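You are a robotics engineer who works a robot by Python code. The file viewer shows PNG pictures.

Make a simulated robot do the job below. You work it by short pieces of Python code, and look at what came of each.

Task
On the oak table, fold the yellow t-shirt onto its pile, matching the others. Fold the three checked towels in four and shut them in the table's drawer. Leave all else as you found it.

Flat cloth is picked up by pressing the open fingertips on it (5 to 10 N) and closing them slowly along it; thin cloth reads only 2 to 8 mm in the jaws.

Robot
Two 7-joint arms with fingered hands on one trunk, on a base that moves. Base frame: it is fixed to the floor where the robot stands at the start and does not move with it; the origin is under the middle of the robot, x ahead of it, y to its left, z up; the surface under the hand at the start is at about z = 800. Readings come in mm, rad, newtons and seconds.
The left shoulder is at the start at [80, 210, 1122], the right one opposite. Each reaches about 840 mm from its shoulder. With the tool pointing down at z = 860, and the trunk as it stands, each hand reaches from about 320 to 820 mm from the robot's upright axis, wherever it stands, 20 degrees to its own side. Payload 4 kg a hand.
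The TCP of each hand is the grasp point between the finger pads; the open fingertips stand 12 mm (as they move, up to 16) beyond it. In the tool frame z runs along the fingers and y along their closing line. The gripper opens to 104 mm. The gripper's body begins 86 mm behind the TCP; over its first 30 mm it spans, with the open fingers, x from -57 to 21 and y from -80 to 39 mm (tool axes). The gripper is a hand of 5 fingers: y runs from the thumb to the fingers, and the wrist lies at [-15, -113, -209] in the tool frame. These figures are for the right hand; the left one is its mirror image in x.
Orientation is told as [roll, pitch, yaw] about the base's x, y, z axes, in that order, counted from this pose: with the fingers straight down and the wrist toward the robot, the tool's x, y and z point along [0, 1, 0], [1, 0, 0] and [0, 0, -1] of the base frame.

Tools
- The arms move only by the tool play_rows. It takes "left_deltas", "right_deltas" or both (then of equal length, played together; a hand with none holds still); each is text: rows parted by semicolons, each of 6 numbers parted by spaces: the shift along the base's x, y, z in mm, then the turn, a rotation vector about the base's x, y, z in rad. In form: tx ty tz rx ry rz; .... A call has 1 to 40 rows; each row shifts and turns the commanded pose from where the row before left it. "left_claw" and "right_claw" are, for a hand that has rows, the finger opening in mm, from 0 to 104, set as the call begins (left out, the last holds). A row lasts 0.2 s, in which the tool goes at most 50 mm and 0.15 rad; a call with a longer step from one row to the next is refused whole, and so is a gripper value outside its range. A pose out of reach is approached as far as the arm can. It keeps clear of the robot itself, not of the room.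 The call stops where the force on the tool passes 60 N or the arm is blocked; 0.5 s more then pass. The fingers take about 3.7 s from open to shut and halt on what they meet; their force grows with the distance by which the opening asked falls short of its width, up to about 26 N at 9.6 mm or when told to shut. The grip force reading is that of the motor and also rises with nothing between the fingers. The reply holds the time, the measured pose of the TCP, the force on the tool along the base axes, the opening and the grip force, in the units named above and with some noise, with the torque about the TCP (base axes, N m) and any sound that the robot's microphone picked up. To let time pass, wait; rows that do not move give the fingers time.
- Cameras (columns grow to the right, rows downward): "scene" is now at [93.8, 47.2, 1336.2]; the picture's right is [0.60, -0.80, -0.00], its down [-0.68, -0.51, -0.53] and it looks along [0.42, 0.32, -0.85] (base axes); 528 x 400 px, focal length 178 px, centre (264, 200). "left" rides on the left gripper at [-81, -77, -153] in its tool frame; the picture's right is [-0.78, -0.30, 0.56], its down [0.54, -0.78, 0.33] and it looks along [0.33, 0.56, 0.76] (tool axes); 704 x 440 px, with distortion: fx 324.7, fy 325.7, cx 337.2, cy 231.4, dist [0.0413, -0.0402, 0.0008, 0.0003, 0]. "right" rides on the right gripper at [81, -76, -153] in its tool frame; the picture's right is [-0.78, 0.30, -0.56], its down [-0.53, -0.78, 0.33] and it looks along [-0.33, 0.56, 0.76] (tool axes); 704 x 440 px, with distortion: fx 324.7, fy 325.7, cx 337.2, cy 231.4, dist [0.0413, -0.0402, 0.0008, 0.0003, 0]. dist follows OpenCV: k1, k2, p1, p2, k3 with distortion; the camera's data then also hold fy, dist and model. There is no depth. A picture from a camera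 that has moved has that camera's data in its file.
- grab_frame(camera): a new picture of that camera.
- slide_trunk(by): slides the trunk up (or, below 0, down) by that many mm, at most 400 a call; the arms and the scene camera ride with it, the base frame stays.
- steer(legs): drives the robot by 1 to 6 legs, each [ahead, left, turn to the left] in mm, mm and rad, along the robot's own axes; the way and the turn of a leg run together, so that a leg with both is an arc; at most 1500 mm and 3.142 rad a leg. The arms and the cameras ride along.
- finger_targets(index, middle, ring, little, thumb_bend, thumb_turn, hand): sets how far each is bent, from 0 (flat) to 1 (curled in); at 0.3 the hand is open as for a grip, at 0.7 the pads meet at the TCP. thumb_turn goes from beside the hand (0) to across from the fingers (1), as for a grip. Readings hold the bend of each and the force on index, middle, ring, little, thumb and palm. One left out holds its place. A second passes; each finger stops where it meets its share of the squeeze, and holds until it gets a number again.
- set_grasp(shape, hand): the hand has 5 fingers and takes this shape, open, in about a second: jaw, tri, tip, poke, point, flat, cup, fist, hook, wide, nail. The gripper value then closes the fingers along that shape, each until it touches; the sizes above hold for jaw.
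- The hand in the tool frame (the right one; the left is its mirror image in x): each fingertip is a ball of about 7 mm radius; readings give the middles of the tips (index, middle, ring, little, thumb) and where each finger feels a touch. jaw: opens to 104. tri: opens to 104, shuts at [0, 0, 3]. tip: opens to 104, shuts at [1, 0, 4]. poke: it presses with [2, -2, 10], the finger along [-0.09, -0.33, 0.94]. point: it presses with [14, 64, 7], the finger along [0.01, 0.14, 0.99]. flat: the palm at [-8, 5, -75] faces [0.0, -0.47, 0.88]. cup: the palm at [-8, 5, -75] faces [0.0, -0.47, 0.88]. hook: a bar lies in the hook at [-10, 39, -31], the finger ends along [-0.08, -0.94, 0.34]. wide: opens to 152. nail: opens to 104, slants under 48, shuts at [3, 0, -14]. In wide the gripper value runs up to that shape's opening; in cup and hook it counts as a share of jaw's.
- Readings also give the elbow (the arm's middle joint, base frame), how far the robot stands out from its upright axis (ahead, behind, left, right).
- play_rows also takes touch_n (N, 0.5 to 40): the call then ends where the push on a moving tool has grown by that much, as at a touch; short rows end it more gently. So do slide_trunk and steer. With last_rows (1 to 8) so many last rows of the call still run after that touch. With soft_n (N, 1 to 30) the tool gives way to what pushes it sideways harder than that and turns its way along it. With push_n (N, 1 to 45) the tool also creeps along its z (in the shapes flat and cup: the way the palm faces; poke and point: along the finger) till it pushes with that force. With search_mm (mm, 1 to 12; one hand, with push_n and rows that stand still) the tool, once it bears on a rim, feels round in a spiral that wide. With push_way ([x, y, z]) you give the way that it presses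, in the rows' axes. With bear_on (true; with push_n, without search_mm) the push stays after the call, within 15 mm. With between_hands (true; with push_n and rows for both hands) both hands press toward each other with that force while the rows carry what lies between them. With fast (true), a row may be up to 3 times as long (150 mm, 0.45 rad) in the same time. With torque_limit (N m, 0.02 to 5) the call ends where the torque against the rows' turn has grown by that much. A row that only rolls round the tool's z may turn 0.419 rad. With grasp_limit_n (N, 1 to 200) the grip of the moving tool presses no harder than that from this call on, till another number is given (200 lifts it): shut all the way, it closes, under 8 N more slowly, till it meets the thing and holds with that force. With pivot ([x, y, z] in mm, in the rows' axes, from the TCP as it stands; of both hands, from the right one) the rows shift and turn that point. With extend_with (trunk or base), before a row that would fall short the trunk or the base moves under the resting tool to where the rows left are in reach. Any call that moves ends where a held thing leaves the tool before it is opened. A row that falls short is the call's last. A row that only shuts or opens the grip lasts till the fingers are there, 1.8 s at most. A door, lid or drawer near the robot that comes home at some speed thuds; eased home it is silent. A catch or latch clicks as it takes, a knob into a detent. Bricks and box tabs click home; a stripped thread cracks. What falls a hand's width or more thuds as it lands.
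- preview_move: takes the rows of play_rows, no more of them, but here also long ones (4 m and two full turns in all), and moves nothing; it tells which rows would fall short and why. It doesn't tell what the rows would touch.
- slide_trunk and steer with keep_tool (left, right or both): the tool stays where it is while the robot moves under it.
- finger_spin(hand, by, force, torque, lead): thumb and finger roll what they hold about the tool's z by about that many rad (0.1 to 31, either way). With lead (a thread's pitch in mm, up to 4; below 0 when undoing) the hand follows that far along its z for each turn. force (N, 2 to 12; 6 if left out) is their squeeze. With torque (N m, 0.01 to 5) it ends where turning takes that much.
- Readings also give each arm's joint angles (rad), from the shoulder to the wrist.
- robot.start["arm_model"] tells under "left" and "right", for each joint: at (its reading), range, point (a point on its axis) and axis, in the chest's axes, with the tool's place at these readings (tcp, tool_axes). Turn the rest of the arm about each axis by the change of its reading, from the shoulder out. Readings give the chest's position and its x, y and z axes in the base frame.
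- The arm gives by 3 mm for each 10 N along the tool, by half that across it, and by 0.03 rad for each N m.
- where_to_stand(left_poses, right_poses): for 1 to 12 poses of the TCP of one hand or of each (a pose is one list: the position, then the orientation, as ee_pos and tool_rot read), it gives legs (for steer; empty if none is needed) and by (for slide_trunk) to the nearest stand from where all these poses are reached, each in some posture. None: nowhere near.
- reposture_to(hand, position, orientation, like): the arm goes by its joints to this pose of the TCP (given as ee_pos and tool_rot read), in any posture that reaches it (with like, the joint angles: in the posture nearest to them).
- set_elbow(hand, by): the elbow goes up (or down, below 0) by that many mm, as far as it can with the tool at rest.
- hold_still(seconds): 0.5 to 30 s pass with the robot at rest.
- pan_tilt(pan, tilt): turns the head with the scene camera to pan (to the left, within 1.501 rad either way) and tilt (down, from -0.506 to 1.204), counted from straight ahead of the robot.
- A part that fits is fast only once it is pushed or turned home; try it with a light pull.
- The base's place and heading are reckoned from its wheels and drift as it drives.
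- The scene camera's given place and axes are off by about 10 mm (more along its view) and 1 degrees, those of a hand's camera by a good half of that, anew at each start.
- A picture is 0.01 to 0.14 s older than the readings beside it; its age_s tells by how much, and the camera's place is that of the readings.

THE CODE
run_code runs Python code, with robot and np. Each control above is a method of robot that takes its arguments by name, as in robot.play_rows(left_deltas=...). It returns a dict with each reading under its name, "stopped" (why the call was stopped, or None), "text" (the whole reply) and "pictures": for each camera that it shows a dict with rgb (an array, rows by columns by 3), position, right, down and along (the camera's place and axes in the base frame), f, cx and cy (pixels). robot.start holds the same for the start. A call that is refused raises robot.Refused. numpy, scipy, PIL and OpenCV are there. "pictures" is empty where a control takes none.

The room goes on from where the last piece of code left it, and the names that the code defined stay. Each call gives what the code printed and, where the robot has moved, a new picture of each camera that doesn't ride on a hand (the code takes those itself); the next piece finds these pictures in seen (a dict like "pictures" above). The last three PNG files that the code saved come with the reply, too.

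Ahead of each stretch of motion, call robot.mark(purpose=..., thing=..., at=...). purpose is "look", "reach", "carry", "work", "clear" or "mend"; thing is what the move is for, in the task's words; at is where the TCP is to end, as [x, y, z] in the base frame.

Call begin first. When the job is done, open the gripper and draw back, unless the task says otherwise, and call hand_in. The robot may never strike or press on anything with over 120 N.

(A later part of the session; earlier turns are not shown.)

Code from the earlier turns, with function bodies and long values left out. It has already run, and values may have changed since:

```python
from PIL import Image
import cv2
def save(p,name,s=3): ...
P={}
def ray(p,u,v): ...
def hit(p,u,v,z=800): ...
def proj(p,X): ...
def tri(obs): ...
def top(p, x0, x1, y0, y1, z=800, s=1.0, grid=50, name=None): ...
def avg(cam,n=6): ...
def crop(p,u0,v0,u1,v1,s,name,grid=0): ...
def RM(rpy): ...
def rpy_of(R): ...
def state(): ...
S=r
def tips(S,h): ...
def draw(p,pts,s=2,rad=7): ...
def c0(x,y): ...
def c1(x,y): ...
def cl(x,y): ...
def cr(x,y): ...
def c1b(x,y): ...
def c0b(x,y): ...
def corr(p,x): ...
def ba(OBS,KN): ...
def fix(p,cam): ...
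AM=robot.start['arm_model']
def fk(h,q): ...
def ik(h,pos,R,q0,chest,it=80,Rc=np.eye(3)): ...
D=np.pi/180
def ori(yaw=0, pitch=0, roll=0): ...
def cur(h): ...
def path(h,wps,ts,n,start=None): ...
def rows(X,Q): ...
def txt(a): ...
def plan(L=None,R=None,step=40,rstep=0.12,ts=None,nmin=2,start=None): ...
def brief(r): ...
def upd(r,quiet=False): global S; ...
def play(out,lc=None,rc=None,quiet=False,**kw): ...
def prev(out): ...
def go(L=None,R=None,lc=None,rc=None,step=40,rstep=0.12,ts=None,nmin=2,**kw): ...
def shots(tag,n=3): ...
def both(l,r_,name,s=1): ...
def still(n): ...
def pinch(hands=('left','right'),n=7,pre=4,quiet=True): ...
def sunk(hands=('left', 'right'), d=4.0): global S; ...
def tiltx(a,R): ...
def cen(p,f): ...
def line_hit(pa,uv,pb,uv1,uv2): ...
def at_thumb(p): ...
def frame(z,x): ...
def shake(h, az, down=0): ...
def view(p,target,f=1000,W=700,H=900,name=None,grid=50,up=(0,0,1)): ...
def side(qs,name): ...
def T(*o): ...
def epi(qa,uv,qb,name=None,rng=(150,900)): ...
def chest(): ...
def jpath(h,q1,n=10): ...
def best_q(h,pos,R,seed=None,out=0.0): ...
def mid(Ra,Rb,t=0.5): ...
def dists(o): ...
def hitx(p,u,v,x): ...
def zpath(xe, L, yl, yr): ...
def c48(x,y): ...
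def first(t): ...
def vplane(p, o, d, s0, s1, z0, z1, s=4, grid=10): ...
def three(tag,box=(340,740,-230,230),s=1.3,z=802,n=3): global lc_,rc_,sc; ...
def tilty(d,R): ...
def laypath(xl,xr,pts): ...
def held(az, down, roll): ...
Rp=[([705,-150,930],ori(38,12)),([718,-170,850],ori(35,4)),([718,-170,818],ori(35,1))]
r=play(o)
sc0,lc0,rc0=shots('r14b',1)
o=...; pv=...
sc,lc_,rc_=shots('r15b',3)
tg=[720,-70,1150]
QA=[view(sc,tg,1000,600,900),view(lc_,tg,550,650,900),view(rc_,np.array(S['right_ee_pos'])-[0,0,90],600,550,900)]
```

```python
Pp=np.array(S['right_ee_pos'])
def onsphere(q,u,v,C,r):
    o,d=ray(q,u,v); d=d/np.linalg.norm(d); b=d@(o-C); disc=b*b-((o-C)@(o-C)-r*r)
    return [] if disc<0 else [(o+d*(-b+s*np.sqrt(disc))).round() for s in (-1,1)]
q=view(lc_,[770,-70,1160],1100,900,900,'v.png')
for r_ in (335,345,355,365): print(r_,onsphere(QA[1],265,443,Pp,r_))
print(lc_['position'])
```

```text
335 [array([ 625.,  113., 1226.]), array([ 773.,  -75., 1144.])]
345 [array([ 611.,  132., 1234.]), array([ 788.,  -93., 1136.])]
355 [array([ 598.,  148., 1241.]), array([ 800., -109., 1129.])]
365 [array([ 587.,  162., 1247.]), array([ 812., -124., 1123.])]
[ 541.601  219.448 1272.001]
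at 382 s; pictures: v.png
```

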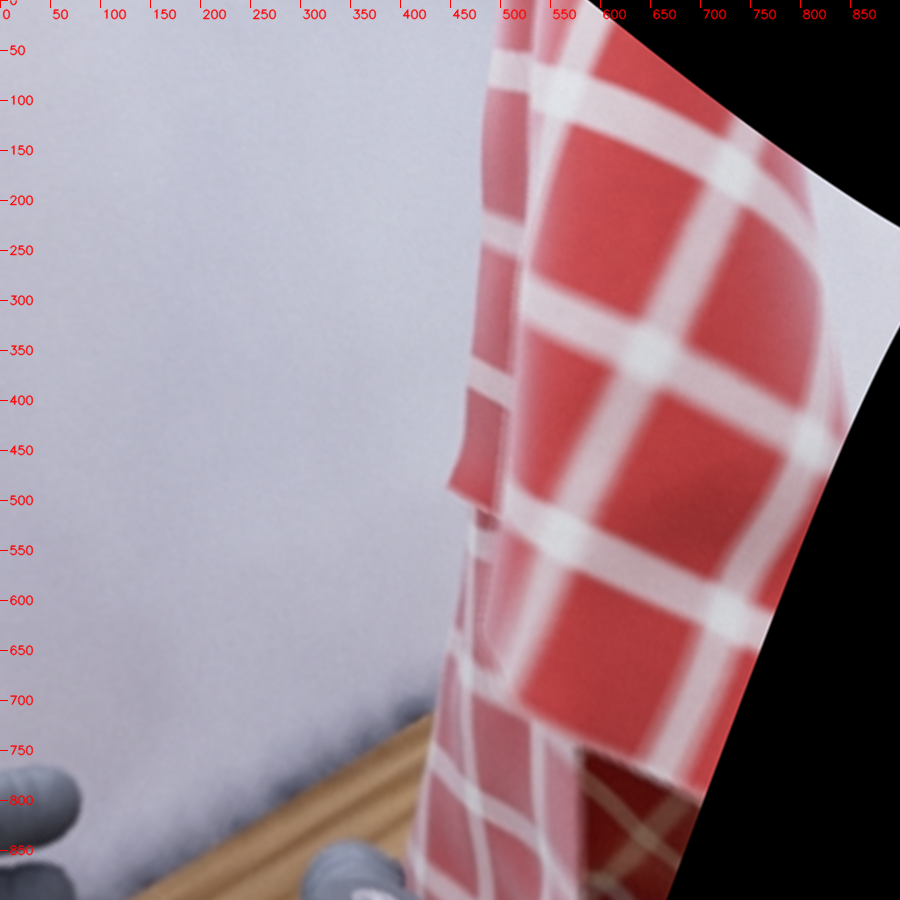

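```python
robot.mark(purpose='work',thing='red checked towel',at=[694,-135,1478])
Rp=[([712,-110,1476],held(52,20,26)),([690,-135,1478],held(67,6,52))]
o=plan(R=Rp,step=30,rstep=0.1); pv=prev(o)
if 'every row is in reach' in pv['text']:
    play(o); upd(robot.hold_still(seconds=2),True)
    sc,lc_,rc_=shots('r16b',3); both(lc_,rc_,'both.png')
    tg=[690,-90,1150]
    QA=[view(sc,tg,1400,800,900),view(lc_,tg,800,800,900)]; side(QA,'v.png')
```

```text
preview 14 rows: every row is in reach
right fingertips at the last pose, as now bent (base frame): [[685.0, -129.0, 1474.0], [695.0, -131.0, 1487.0], [707.0, -138.0, 1499.0], [710.0, -152.0, 1515.0], [697.0, -136.0, 1475.0]]
t=385.5 stopped=None
 l: p=[668.2, 128.1, 1155.0] rot=[-1.323, 0.002, 0.442] F=[-0.2, -1.8, -1.9] w=42.1 g=0.1 ff=[0.1, 0.0, 0.0, 0.0, 0.0, 0.0] elb=[282.0, 126.0, 1009.0]
 r: p=[689.8, -134.9, 1478.8] rot=[-1.436, -0.661, 2.658] F=[1.3, 0.8, -2.3] w=0.0 g=25.8 ff=[0.0, 0.0, 0.0, 0.0, 0.0, 0.1] elb=[462.0, -357.0, 1252.0]
 base=[82.7, -128.2, 0.004] chest=[85.8, -131.2, 1279.2]
at 388 s; pictures: scene, both.png, v.png
```

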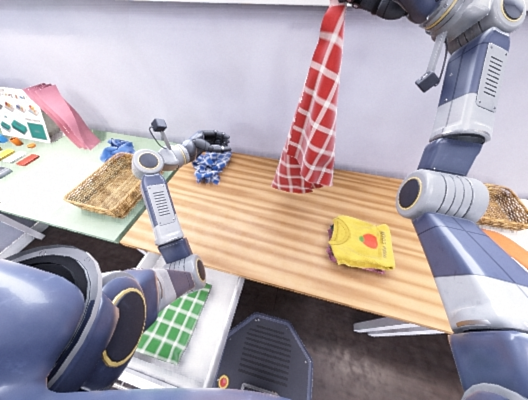

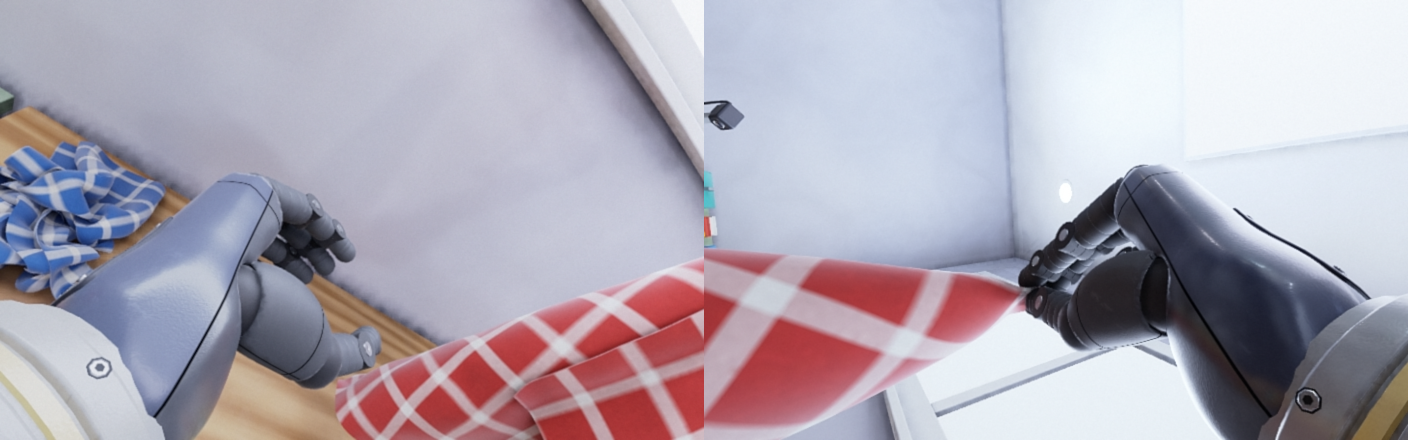

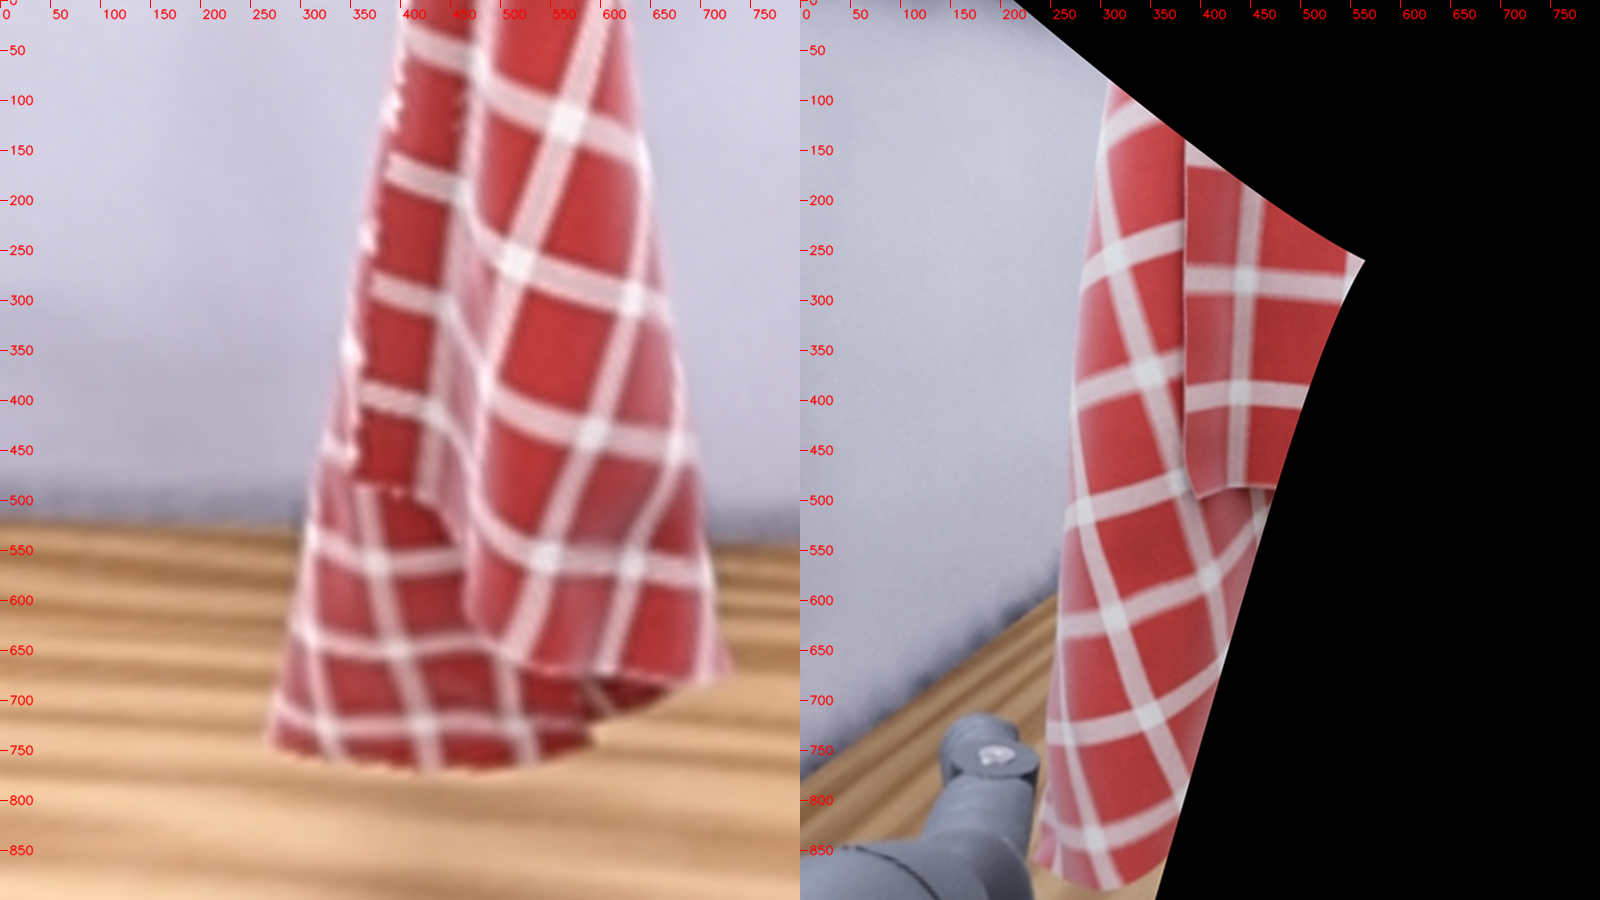

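```python
sc,lc_,rc_=shots('r16b',4)
QA=[view(sc,tg,1400,800,900),view(lc_,tg,800,800,900)]
for pa,pb in (((355,488),(398,499)),((435,408),(438,393)),((362,390),(385,398)),((372,282),(385,278)),((448,303),(446,282)),((428,497),(436,486))):
    T((QA[0],*pa),(QA[1],*pb))
print('behind')
for pa in ((378,562),(393,648),(415,722),(310,535),(325,718)):
    best=[]
    for pb in ((350,372),(385,485),(410,578),(283,512),(315,612),(350,715),(295,838),(265,735),(420,672),(380,800)):
        X,e=tri(((QA[0],*pa),(QA[1],*pb))); best.append((e[0],pb,X.round().tolist()))
    print(pa,sorted(best)[:2])
side(QA,'v.png')
```

```text
[ 681.9  -70.9 1134.9] [0.2, 0.2]
[ 679.2 -104.7 1176.5] [2.3, 2.3]
[ 689.9  -74.1 1179.3] [0.8, 0.8]
[ 692.   -78.9 1229.1] [0.9, 0.9]
[ 678.3 -109.3 1226.1] [2.6, 2.6]
[ 678.2 -102.3 1131.7] [1.9, 1.9]
behind
(378, 562) [(1.5, (410, 578), [681.0, -80.0, 1093.0]), (3.5, (315, 612), [730.0, -78.0, 1058.0])]
(393, 648) [(3.2, (420, 672), [679.0, -86.0, 1040.0]), (3.3, (350, 715), [718.0, -84.0, 1003.0])]
(415, 722) [(6.8, (295, 838), [765.0, -93.0, 896.0]), (9.8, (380, 800), [709.0, -94.0, 951.0])]
(310, 535) [(0.4, (315, 612), [712.0, -47.0, 1084.0]), (4.5, (410, 578), [669.0, -51.0, 1113.0])]
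(325, 718) [(0.4, (295, 838), [730.0, -48.0, 944.0]), (2.8, (380, 800), [684.0, -52.0, 988.0])]
at 391 s; pictures: v.png
```

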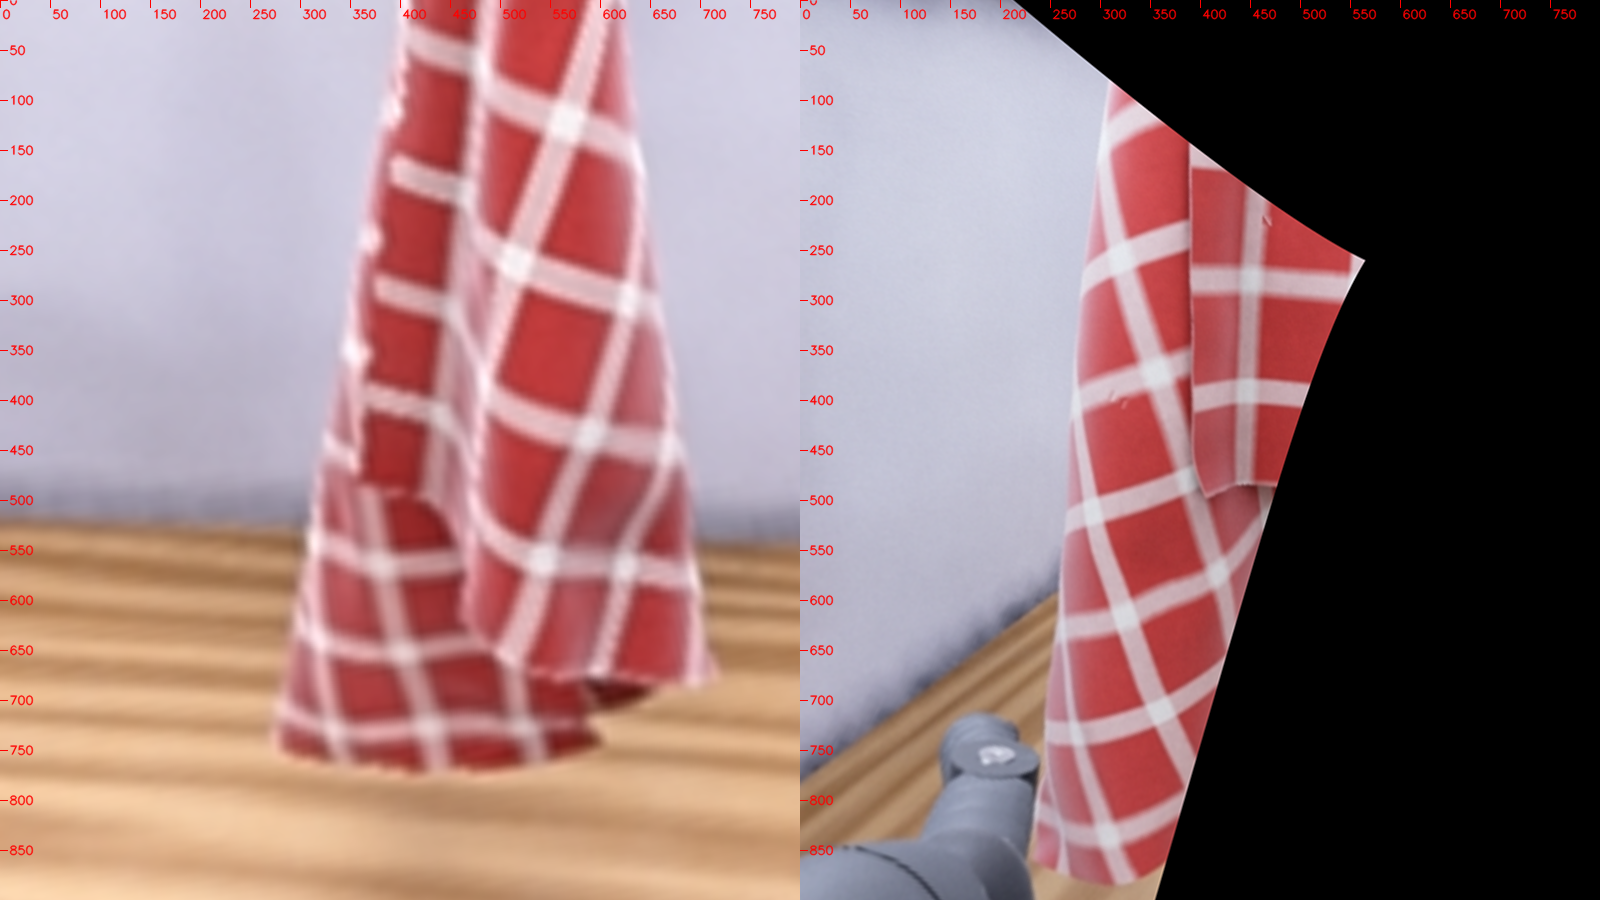

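```python
robot.mark(purpose='reach',thing='red checked towel',at=[680,-88,1155])
Lp=[([682,50,1158],shake('left',-88,12)),([686,-28,1158],shake('left',-97,10))]
o=plan(L=Lp,step=28); pv=prev(o)
if 'every row is in reach' in pv['text']:
    play(o,38,None)
    sc,lc_,rc_=shots('r17b',4)
    tg=[685,-75,1150]
    QA=[view(sc,tg,2600,800,800),view(lc_,tg,1000,800,800)]
    for q in QA:
        for t in tips(S,'left'):
            u,v=proj(q,t); cv2.circle(q['shown'],(int(u),int(v)),3,(0,255,0),-1)
    side(QA,'v.png'); print(tips(S,'left').round(),lc_['position'])
```

```text
preview 7 rows: every row is in reach
left fingertips at the last pose, as now bent (base frame): [[713.0, -37.0, 1163.0], [713.0, -34.0, 1146.0], [715.0, -27.0, 1131.0], [718.0, -13.0, 1119.0], [657.0, -28.0, 1157.0]]
t=393.1 stopped=None
 l: p=[686.0, -28.4, 1158.2] rot=[-1.396, 0.003, -0.126] F=[-0.1, -1.2, -1.7] w=37.7 g=0.1 ff=[0.1, 0.0, 0.1, 0.0, 0.1, 0.1] elb=[341.0, 114.0, 1042.0]
 r: p=[690.9, -135.8, 1478.5] rot=[-1.44, -0.658, 2.66] F=[0.3, 0.6, -1.7] w=0.0 g=25.8 ff=[0.1, 0.0, 0.0, 0.0, 0.1, 0.0] elb=[462.0, -357.0, 1253.0]
 base=[82.7, -128.2, 0.004] chest=[86.4, -131.7, 1279.2]
[[ 711.  -37. 1164.]
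 [ 711.  -34. 1146.]
 [ 713.  -27. 1132.]
 [ 717.  -13. 1119.]
 [ 658.  -28. 1157.]] [ 628.648  124.629 1265.036]
at 394 s; pictures: scene, v.png
```

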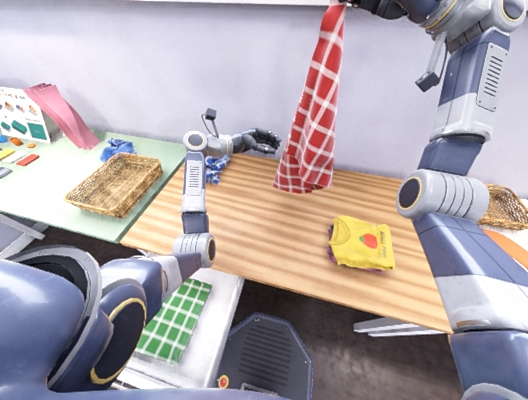

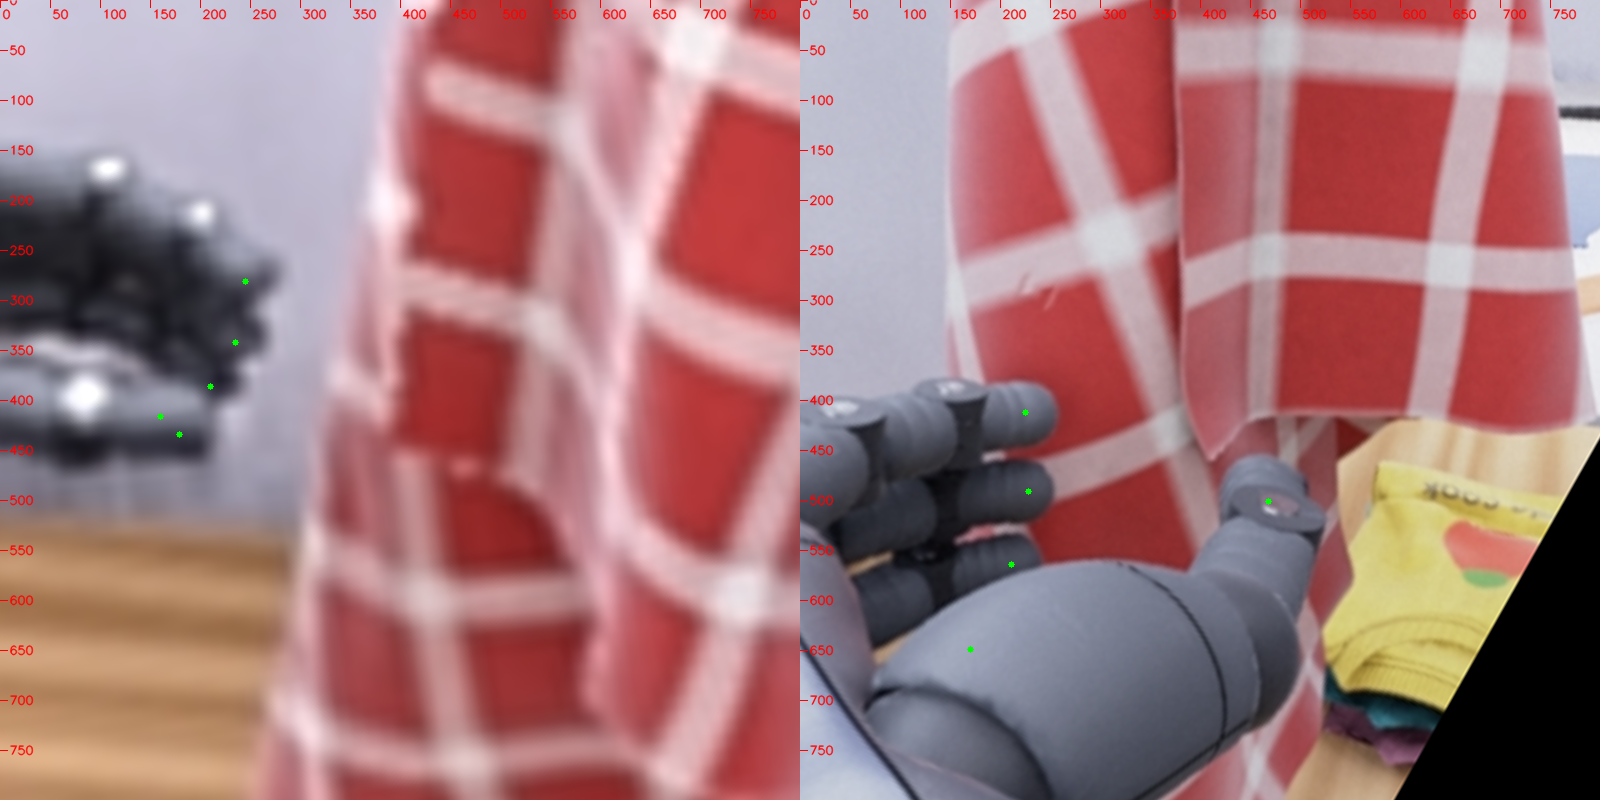

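```python
for pa,pb in (((398,455),(413,461)),((405,283),(383,297)),((540,325),(468,255)),((435,88),(378,55)),((625,285),(650,260))):
    T((QA[0],*pa),(QA[1],*pb))
print('roll'); 
for pa,pb in (((388,205),(310,240)),((392,400),(375,440))): T((QA[0],*pa),(QA[1],*pb))
Ql=view(fix(P['lr16b'],'left'),[690,-90,1150],800,800,900)
T((Ql,358,370),(QA[1],310,240)); T((Ql,392,485),(QA[1],375,440)); T((Ql,407,498),(QA[1],413,461));T((Ql,393,398),(QA[1],383,297))
```

```text
[ 682.1  -74.3 1135. ] [1.2, 1.2]
[ 689.8  -75.4 1177.1] [1.5, 1.5]
[ 676.7 -106.3 1176.7] [0.9, 0.9]
[ 691.9  -82.  1227.3] [0.3, 0.3]
[ 641.8 -118.4 1191.2] [18.1, 18.1]
roll
[ 704.5  -70.8 1189.8] [0.4, 0.4]
[ 691.5  -71.8 1142.3] [2.5, 2.5]
[ 708.2  -83.1 1185.9] [1.3, 1.3]
[ 693.3  -85.5 1132.8] [1.7, 1.7]
[ 682.5  -80.1 1130.9] [0.8, 0.8]
[ 688.6  -77.4 1176.6] [1.8, 1.8]
at 394 s; pictures: none, as the robot has not moved
```

```python
o=plan(L=[([679,-66,1157],shake('left',-97,10)),([677,-92,1157],shake('left',-97,10))],step=10)
play(o,quiet=True)
sc,lc_,rc_=shots('r18b',3)
tg=[680,-90,1150]
QA=[view(sc,tg,2600,800,800),view(lc_,tg,1000,800,800)]
side(QA,'v.png'); print(tips(S,'left').round())
```

```text
[[ 702. -100. 1162.]
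 [ 702.  -97. 1145.]
 [ 704.  -90. 1131.]
 [ 709.  -77. 1118.]
 [ 650.  -92. 1156.]]
at 396 s; pictures: scene, v.png
```

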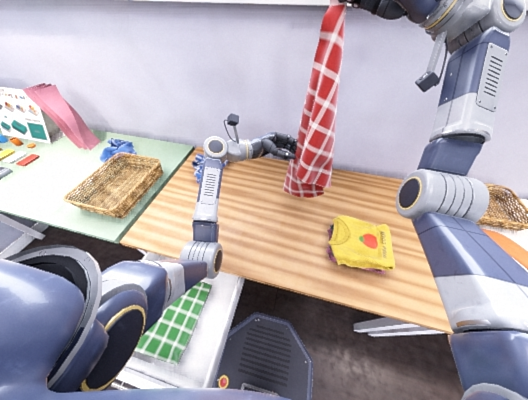

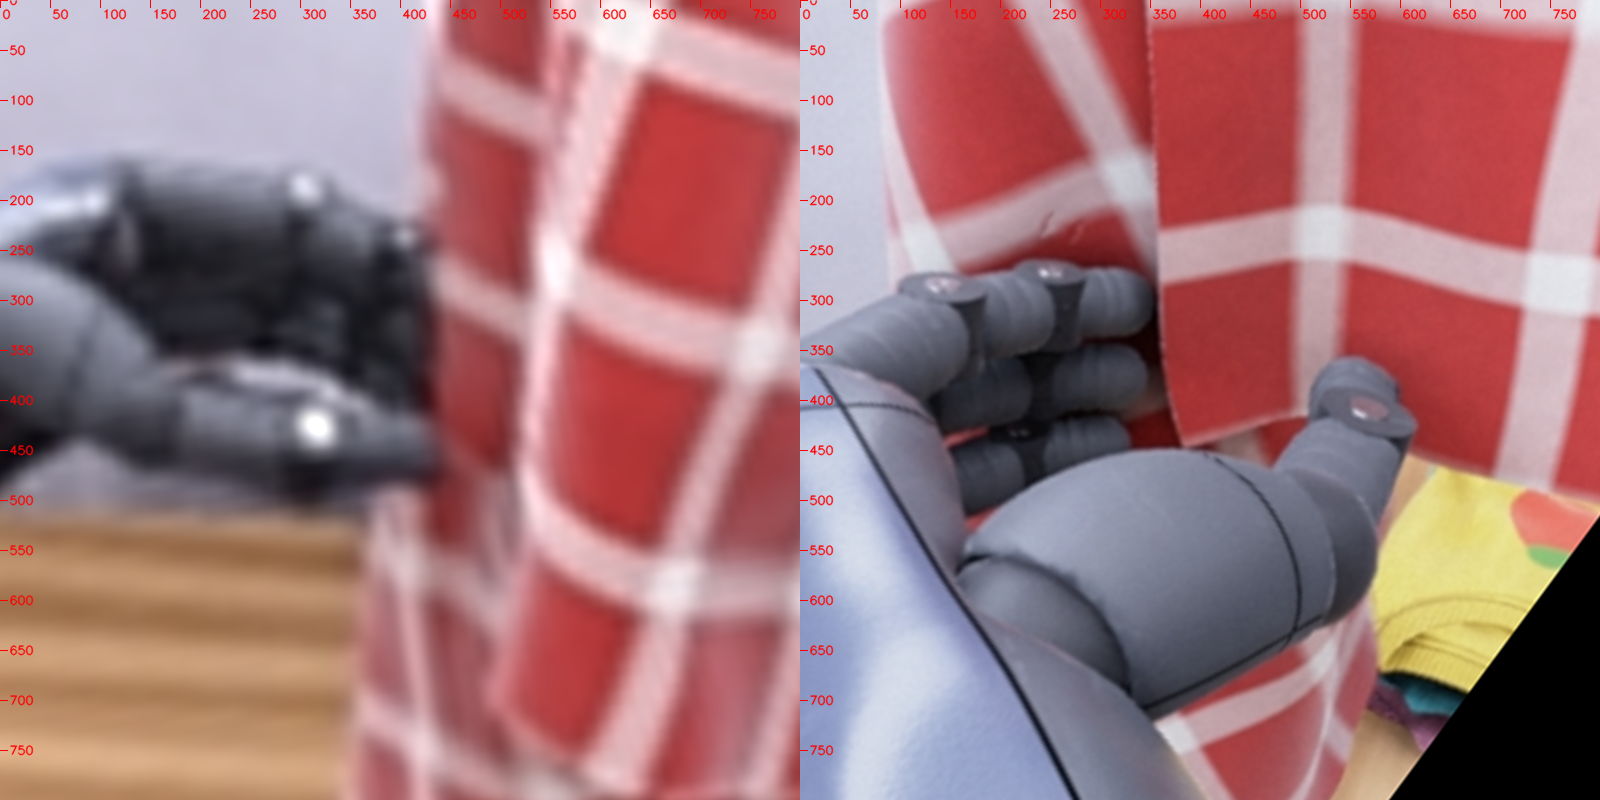

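```python
print('corner',hit(QA[1],383,445,1135).round(),'edge',hit(QA[1],358,258,1177).round(),'cross',hit(QA[1],525,235,1177).round(),'bottom',hit(QA[1],510,412,1133).round(),'cross2',hit(QA[1],757,287,1165).round())
T((QA[0],440,280),(QA[1],358,258)); T((QA[0],440,75),(QA[1],350,5)); T((QA[0],555,272),(QA[1],757,287))
print('roll crossing',hit(QA[1],325,185,1190).round())
```

```text
corner [ 685.  -93. 1135.] edge [ 690.  -95. 1177.] cross [ 664. -116. 1177.] bottom [ 665. -117. 1133.] cross2 [ 620. -135. 1165.]
[ 692.3  -98.5 1174.8] [0.0, 0.0]
[ 693.4  -98.  1223.9] [2.4, 2.4]
[ 629.7 -114.7 1195.6] [20.8, 20.8]
roll crossing [ 697.  -96. 1190.]
at 396 s; pictures: none, as the robot has not moved
```

```python
robot.mark(purpose='work',thing='red checked towel',at=[672,-97,1157])
r=upd(robot.play_rows(left_deltas='-2 -1 0 0 0 0; -2 -2 0 0 0 0; -1 -2 0 0 0 0; 0 0 0 0 0 0',left_claw=0))
r=upd(robot.play_rows(left_deltas=still(2),left_claw=0))
sc,lc_,rc_=shots('r19b',3)
QA=[view(sc,tg,2600,800,800),view(lc_,tg,1000,800,800)]
side(QA,'v.png'); print(tips(S,'left').round())
```

```text
t=397.7 stopped=None
 l: p=[672.4, -97.3, 1157.2] rot=[-1.391, -0.004, -0.124] F=[-0.6, -1.6, -1.6] w=9.2 g=0.0 ff=[0.1, 0.0, 0.1, 0.0, 0.0, 0.0] elb=[325.1, 89.0, 1028.0]
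 r: p=[690.7, -135.8, 1478.5] rot=[-1.44, -0.658, 2.66] F=[0.1, 0.2, -1.6] w=0.0 g=26.3 ff=[0.0, 0.0, 0.0, 0.1, 0.0, 0.1] elb=[462.0, -357.0, 1253.0]
 base=[82.7, -128.2, 0.004] chest=[86.1, -131.7, 1279.2]
t=398.6 stopped=None
 l: p=[672.5, -97.2, 1157.3] rot=[-1.391, -0.004, -0.122] F=[-0.5, -1.6, -1.3] w=0.0 g=26.0 ff=[0.1, 0.0, 0.0, 0.1, 0.0, 0.1] elb=[325.1, 89.0, 1028.0]
 r: p=[690.7, -135.8, 1478.5] rot=[-1.44, -0.658, 2.66] F=[0.1, 0.1, -2.2] w=0.0 g=25.8 ff=[0.0, 0.0, 0.1, 0.0, 0.1, 0.1] elb=[462.0, -357.0, 1253.0]
 base=[82.7, -128.2, 0.004] chest=[86.1, -131.7, 1279.2]
[[ 674. -103. 1163.]
 [ 675. -101. 1146.]
 [ 673.  -93. 1131.]
 [ 676.  -78. 1118.]
 [ 663. -100. 1156.]]
at 399 s; pictures: scene, v.png
```

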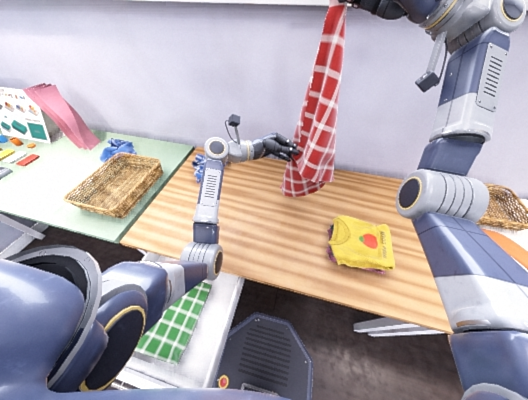

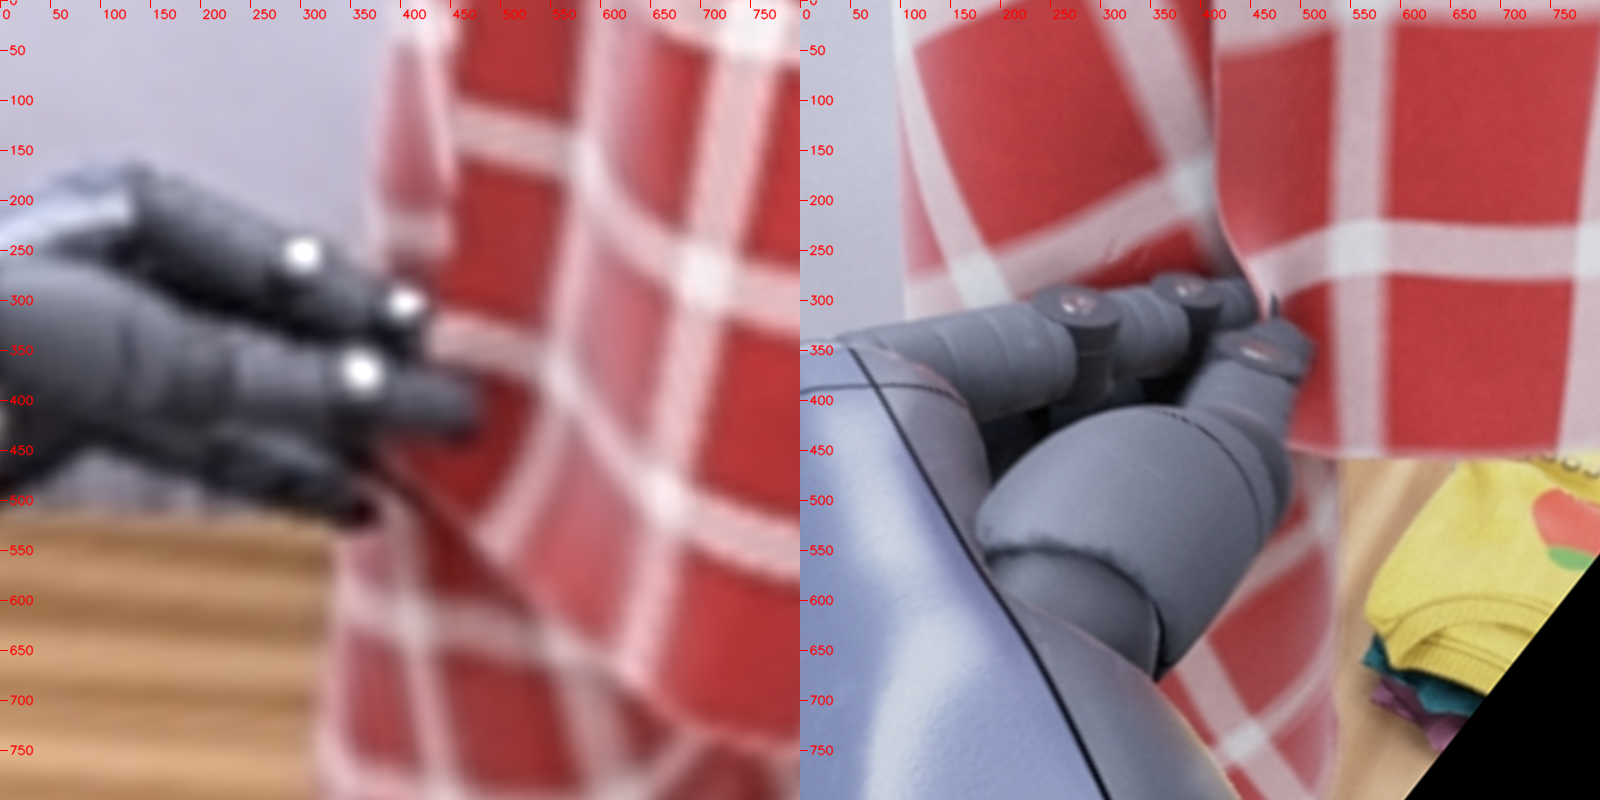

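```python
pl,Rl=cur('left'); pr,Rr=cur('right'); print(S['left_joint angles'],S['right_joint angles'])
RLh,RRh=ori(-25,48),ori(22,48); yc=-5
Rp=[([712,-142,1478],held(52,22,26)),([745,-155,1450],ori(32,55)),([778,yc-158,1395],RRh)]
Lp=[]
for (p,_),a,rad,t in zip(Rp,(30,60,90),(308,306,316),(0.3,0.68,1)):
    Lp.append((np.array(p)+[-12*(1-t),rad*np.sin(a*D),-rad*np.cos(a*D)],mid(Rl,RLh,t)))
o=plan(L=Lp,R=Rp,step=30,rstep=0.1); pv=prev(o); print(dists(o).round())
def zf1(yc,dx=12,h=157):
    W=[(715,1338,35,33,48),(622,1298,45,42,50),(545,1245,55,50,50),(468,1160,65,57,48),(403,1052,72,63,45)]
    return [([x+dx,yc+h,z],ori(-a,p)) for x,z,a,b,p in W],[([x+dx,yc-h,z],ori(b,p)) for x,z,a,b,p in W]
L1,R1=zf1(yc)
L2=[([397,yc+157,1030],ori(-72,43)),([477,yc+157,955],ori(-60,32)),([572,yc+157,866],ori(-40,15)),([650,yc+157,825],ori(-20,2))]
R2=[([397,yc-157,1030],ori(63,43)),([477,yc-157,955],ori(52,32)),([572,yc-157,866],ori(35,15)),([650,yc-157,825],ori(15,2))]
oo=plan(L=Lp+L1+L2,R=Rp+R1+R2,step=48,rstep=0.14); pv2=prev(oo)
c,Rc=chest()
for h,W in (('left',Lp+L1+L2),('right',Rp+R1+R2)):
    q=np.array(S[h+'_joint angles'])
    for p,Rm in W:
        q,e,er,pt=ik(h,p,Rm,q,c,Rc=Rc); print(h,np.round(p),q.round(2),round(e,1),pt[3].round(),pt[5].round())
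```

```text
[0.065, 0.648, 0.054, 1.395, 1.218, -1.285, 0.429] [0.059, 1.55, 0.012, 0.648, 1.894, -1.543, -1.887]
preview 20 rows: every row is in reach
left fingertips at the last pose, as now bent (base frame): [[780.0, 143.0, 1395.0], [786.0, 163.0, 1394.0], [789.0, 178.0, 1394.0], [788.0, 195.0, 1404.0], [779.0, 152.0, 1392.0]]
right fingertips at the last pose, as now bent (base frame): [[779.0, -153.0, 1395.0], [786.0, -168.0, 1395.0], [789.0, -187.0, 1394.0], [787.0, -205.0, 1405.0], [776.0, -165.0, 1389.0]]
[323. 320. 317. 314. 311. 309. 308. 308. 307. 307. 306. 306. 306. 306. 305. 305. 307. 310. 314. 316.]
preview 22 rows: every row is in reach
left fingertips at the last pose, as now bent (base frame): [[652.0, 143.0, 819.0], [656.0, 163.0, 821.0], [659.0, 178.0, 824.0], [665.0, 191.0, 836.0], [650.0, 152.0, 821.0]]
right fingertips at the last pose, as now bent (base frame): [[651.0, -152.0, 821.0], [655.0, -169.0, 821.0], [657.0, -187.0, 824.0], [662.0, -202.0, 837.0], [643.0, -165.0, 822.0]]
left [ 704.   12. 1211.] [ 0.27  0.87  0.05  1.36  1.12 -1.42  0.18] 0.0 [ 370.  136. 1069.] [ 583.  210. 1268.]
left [ 741.  110. 1297.] [ 0.41  1.13  0.01  1.27  1.03 -1.39 -0.17] 0.0 [ 403.  185. 1133.] [ 573.  263. 1369.]
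left [ 778.  153. 1395.] [ 0.44  1.36 -0.04  1.14  0.95 -1.23 -0.48] 0.0 [ 423.  204. 1198.] [ 575.  264. 1451.]
left [ 727  152 1338] [ 0.5   1.18  0.02  1.29  1.15 -1.38 -0.62] 0.2 [ 399.  209. 1147.] [ 546.  297. 1394.]
left [ 634  152 1298] [ 0.6   0.98  0.1   1.51  1.39 -1.59 -0.65] 0.1 [ 360.  211. 1095.] [ 480.  327. 1346.]
left [ 557  152 1245] [ 0.7   0.8   0.12  1.61  1.61 -1.79 -0.72] 0.1 [ 318.  207. 1056.] [ 435.  352. 1293.]
left [ 480  152 1160] [ 0.93  0.58 -0.05  1.65  1.81 -1.96 -0.89] 0.0 [ 249.  196. 1017.] [ 396.  368. 1216.]
left [ 415  152 1052] [ 1.61  0.46 -0.84  1.6   1.92 -1.98 -1.27] 0.0 [ 142.  199. 1005.] [ 359.  374. 1120.]
left [ 397  152 1030] [ 1.78  0.46 -1.02  1.62  1.9  -1.99 -1.34] 0.1 [ 120.  194. 1006.] [ 342.  371. 1106.]
left [477 152 955] [ 1.22  0.28 -0.45  1.55  1.38 -1.87 -1.44] 0.5 [176. 142. 986.] [ 386.  339. 1073.]
left [572 152 866] [ 0.89  0.27 -0.41  1.44  0.96 -1.35 -1.24] 0.1 [194. 131. 985.] [ 456.  269. 1039.]
left [650 152 825] [ 0.64  0.45 -0.49  1.21  0.59 -1.03 -0.64] 0.2 [ 247.  154. 1001.] [ 542.  207. 1030.]
right [ 712 -142 1478] [ 0.14  1.43 -0.17  1.09  1.56 -1.11 -1.06] 0.1 [ 456. -385. 1217.] [ 620. -362. 1468.]
right [ 745 -155 1450] [ 0.16  1.41 -0.4   1.38  0.69 -1.01  0.08] 0.2 [ 454. -395. 1212.] [ 552. -293. 1477.]
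right [ 778 -163 1395] [ 0.13  1.37 -0.48  1.34  0.46 -1.06  0.23] 0.1 [ 453. -387. 1202.] [ 569. -264. 1451.]
right [ 727 -162 1338] [ 0.24  1.15 -0.47  1.58  0.69 -1.04  0.07] 0.3 [ 423. -413. 1141.] [ 541. -301. 1394.]
right [ 634 -162 1298] [ 0.36  0.91 -0.49  1.91  0.85 -1.09 -0.02] 0.0 [ 373. -430. 1080.] [ 471. -329. 1346.]
right [ 557 -162 1245] [ 0.5   0.63 -0.53  2.14  1.03 -1.13 -0.2 ] 0.4 [ 303. -428. 1026.] [ 418. -350. 1292.]
right [ 480 -162 1160] [ 0.7   0.15 -0.61  2.29  1.18 -1.26 -0.63] 0.1 [ 180. -369.  980.] [ 366. -364. 1216.]
right [ 415 -162 1052] [ 0.81 -0.37 -0.47  2.23  1.24 -1.56 -1.24] 0.4 [  71. -258. 1006.] [ 325. -372. 1120.]
right [ 397 -162 1030] [ 0.78 -0.47 -0.41  2.24  1.21 -1.59 -1.35] 0.0 [  50. -240. 1021.] [ 308. -370. 1106.]
right [ 477 -162  955] [ 0.81 -0.34 -0.66  2.02  0.9  -1.23 -1.23] 0.0 [  77. -268. 1002.] [ 361. -334. 1072.]
right [ 572 -162  866] [ 0.8   0.12 -1.14  1.65  0.38 -0.83 -0.34] 0.1 [ 171. -374.  980.] [ 446. -268. 1039.]
right [ 650 -162  825] [ 0.26  0.55 -0.98  1.23  0.15 -0.93  0.49] 0.0 [ 303. -395. 1017.] [ 537. -208. 1030.]
at 402 s; pictures: scene
```

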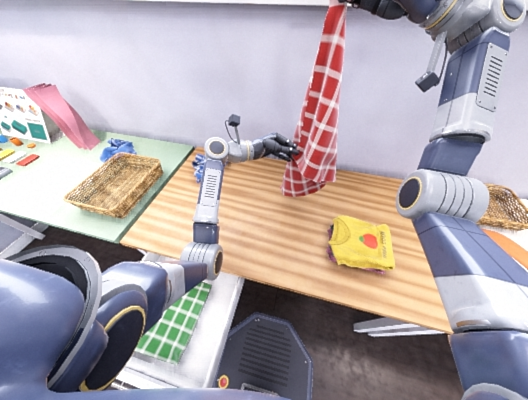

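```python
robot.mark(purpose='work',thing='red checked towel',at=[778,153,1395])
play(o); upd(robot.hold_still(seconds=1.5),True)
sc,lc_,rc_=shots('r20b',3); both(lc_,rc_,'both.png')
q=view(sc,[780,0,1120],900,800,950,'v.png')
```

```text
t=406.8 stopped=None
 l: p=[777.5, 153.7, 1394.3] rot=[-0.011, -0.843, -0.429] F=[-0.7, 0.2, 0.2] w=0.0 g=25.5 ff=[0.0, 0.0, 0.0, 0.1, 0.0, 0.0] elb=[421.0, 205.0, 1196.0]
 r: p=[777.5, -162.1, 1394.4] rot=[0.002, -0.834, 0.386] F=[-1.2, 0.5, 1.3] w=0.0 g=25.7 ff=[0.0, 0.0, 0.0, 0.0, 0.0, 0.0] elb=[450.0, -385.0, 1202.0]
 base=[82.7, -128.2, 0.004] chest=[86.3, -130.8, 1279.2]
at 409 s; pictures: scene, both.png, v.png
```

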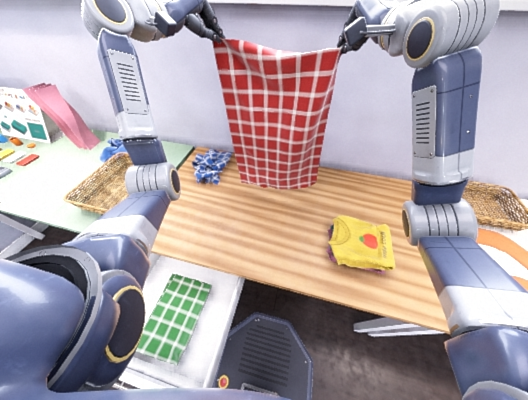

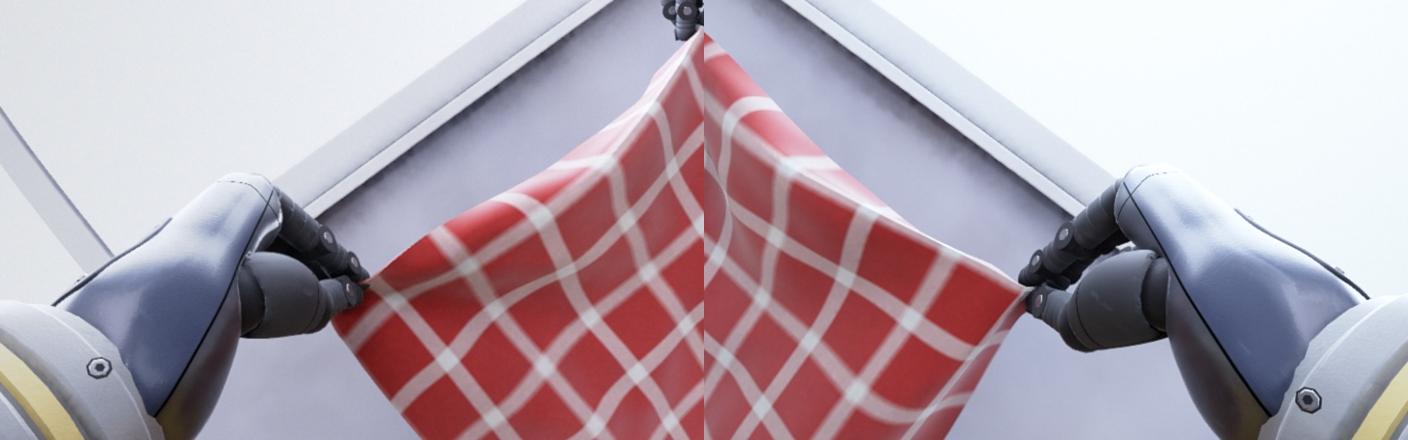

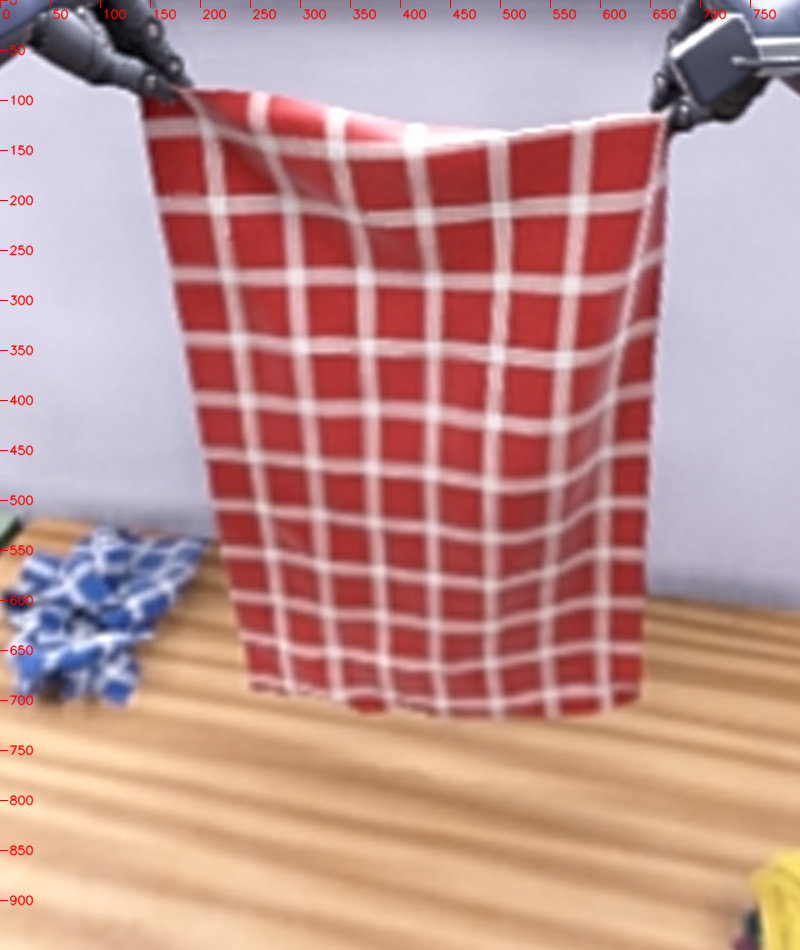

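```python
for n_,uv in (('BL',(252,688)),('BM',(440,714)),('BR',(640,700)),('TL',(141,95)),('left s1',(146,130)),('left s2',(160,205)),('right s2',(664,185)),('right s1',(665,112)),('mid s1',(415,148)),('left s6',(207,453)),('right s6',(650,450))):
    print(n_,hitx(q if 'along' in q else None,*uv,778).round()) if isinstance(q,dict) else None
c,Rc=chest(); lim=np.array(AM['left']['range']); print(lim.T)
def margin(h,pos,Rm,q0):
    qq,e,er,pt=ik(h,pos,Rm,q0,c,Rc=Rc); l=np.array(AM[h]['range'])
    return min((qq-l[:,0]).min(),(l[:,1]-qq).min()) if e<2 else -1,qq,pt
for h,y,sg,q0 in (('left',152,-1,[0.8,0.4,0,1.8,1.3,-1.5,-0.7]),('right',-162,1,[0.7,0.1,-0.6,2.2,1.1,-1.3,-0.6])):
  for x,z in ((480,1160),(410,1045)):
    print(h,x,z)
    for a in (35,45,55,65):
        print('  yaw',a,[(p,round(m[0],2),m[1][[1,3,5]].round(1).tolist()) for p in (35,45,55) for m in [margin(h,[x,y,z],ori(sg*a,p),q0)]])
```

```text
BL [778. 143. 862.]
BM [778. -38. 864.]
BR [ 778. -211.  916.]
TL [ 778.  169. 1391.]
left s1 [ 778.  169. 1370.]
left s2 [ 778.  166. 1321.]
right s2 [ 778. -164. 1350.]
right s1 [ 778. -158. 1392.]
mid s1 [ 778.  -10. 1366.]
left s6 [ 778.  157. 1124.]
right s6 [ 778. -183. 1164.]
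[[-1.867 -1.152 -2.566  0.035 -2.862 -2.007 -3.002]
 [ 1.867  2.164  2.566  2.566  2.862  2.007  3.002]]
left 480 1160
  yaw 35 [(35, np.float64(0.19), [0.5, 2.1, -1.8]), (45, np.float64(0.29), [0.3, 2.1, -1.7]), (55, np.float64(0.38), [0.2, 2.1, -1.6])]
  yaw 45 [(35, np.float64(0.12), [0.5, 2.0, -1.9]), (45, np.float64(0.2), [0.4, 2.0, -1.8]), (55, np.float64(0.27), [0.3, 1.9, -1.7])]
  yaw 55 [(35, np.float64(0.05), [0.6, 1.8, -2.0]), (45, np.float64(0.12), [0.5, 1.8, -1.9]), (55, np.float64(0.17), [0.4, 1.8, -1.8])]
  yaw 65 [(35, np.float64(0.04), [0.7, 1.7, -2.0]), (45, np.float64(0.03), [0.6, 1.7, -2.0]), (55, np.float64(0.06), [0.5, 1.6, -2.0])]
left 410 1045
  yaw 35 [(35, np.float64(0.08), [-0.0, 2.1, -1.9]), (45, np.float64(0.12), [-0.1, 2.0, -1.9]), (55, np.float64(0.15), [-0.1, 1.9, -1.9])]
  yaw 45 [(35, np.float64(0.02), [0.1, 2.0, -2.0]), (45, np.float64(0.02), [0.1, 1.9, -2.0]), (55, np.float64(0.02), [0.0, 1.8, -2.0])]
  yaw 55 [(35, np.float64(0.02), [0.3, 1.9, -2.0]), (45, np.float64(0.02), [0.2, 1.8, -2.0]), (55, -1, [0.2, 1.7, -2.0])]
  yaw 65 [(35, np.float64(0.02), [0.4, 1.8, -2.0]), (45, np.float64(0.02), [0.3, 1.7, -2.0]), (55, np.float64(0.02), [0.3, 1.6, -2.0])]
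right 480 1160
  yaw 35 [(35, np.float64(0.08), [0.3, 2.5, -1.4]), (45, np.float64(0.06), [-0.0, 2.5, -1.1]), (55, np.float64(0.1), [-0.4, 2.5, -0.9])]
  yaw 45 [(35, np.float64(0.15), [0.4, 2.4, -1.4]), (45, np.float64(0.14), [0.1, 2.4, -1.2]), (55, np.float64(0.17), [-0.2, 2.4, -1.1])]
  yaw 55 [(35, np.float64(0.25), [0.4, 2.3, -1.4]), (45, np.float64(0.25), [0.2, 2.3, -1.3]), (55, np.float64(0.28), [-0.0, 2.3, -1.2])]
  yaw 65 [(35, np.float64(0.37), [0.5, 2.2, -1.4]), (45, np.float64(0.38), [0.3, 2.2, -1.3]), (55, np.float64(0.41), [0.1, 2.2, -1.3])]
right 410 1045
  yaw 35 [(35, np.float64(0.08), [-0.8, 2.5, -0.9]), (45, np.float64(0.17), [-0.9, 2.4, -0.9]), (55, np.float64(0.19), [-1.0, 2.3, -1.0])]
  yaw 45 [(35, np.float64(0.12), [-0.7, 2.4, -1.2]), (45, np.float64(0.2), [-0.8, 2.4, -1.2]), (55, np.float64(0.32), [-0.8, 2.2, -1.3])]
  yaw 55 [(35, np.float64(0.18), [-0.5, 2.4, -1.5]), (45, np.float64(0.27), [-0.6, 2.3, -1.4]), (55, np.float64(0.38), [-0.6, 2.2, -1.5])]
  yaw 65 [(35, np.float64(0.28), [-0.3, 2.3, -1.6]), (45, np.float64(0.36), [-0.4, 2.2, -1.6]), (55, np.float64(0.41), [-0.4, 2.1, -1.6])]
at 409 s; pictures: none, as the robot has not moved
```

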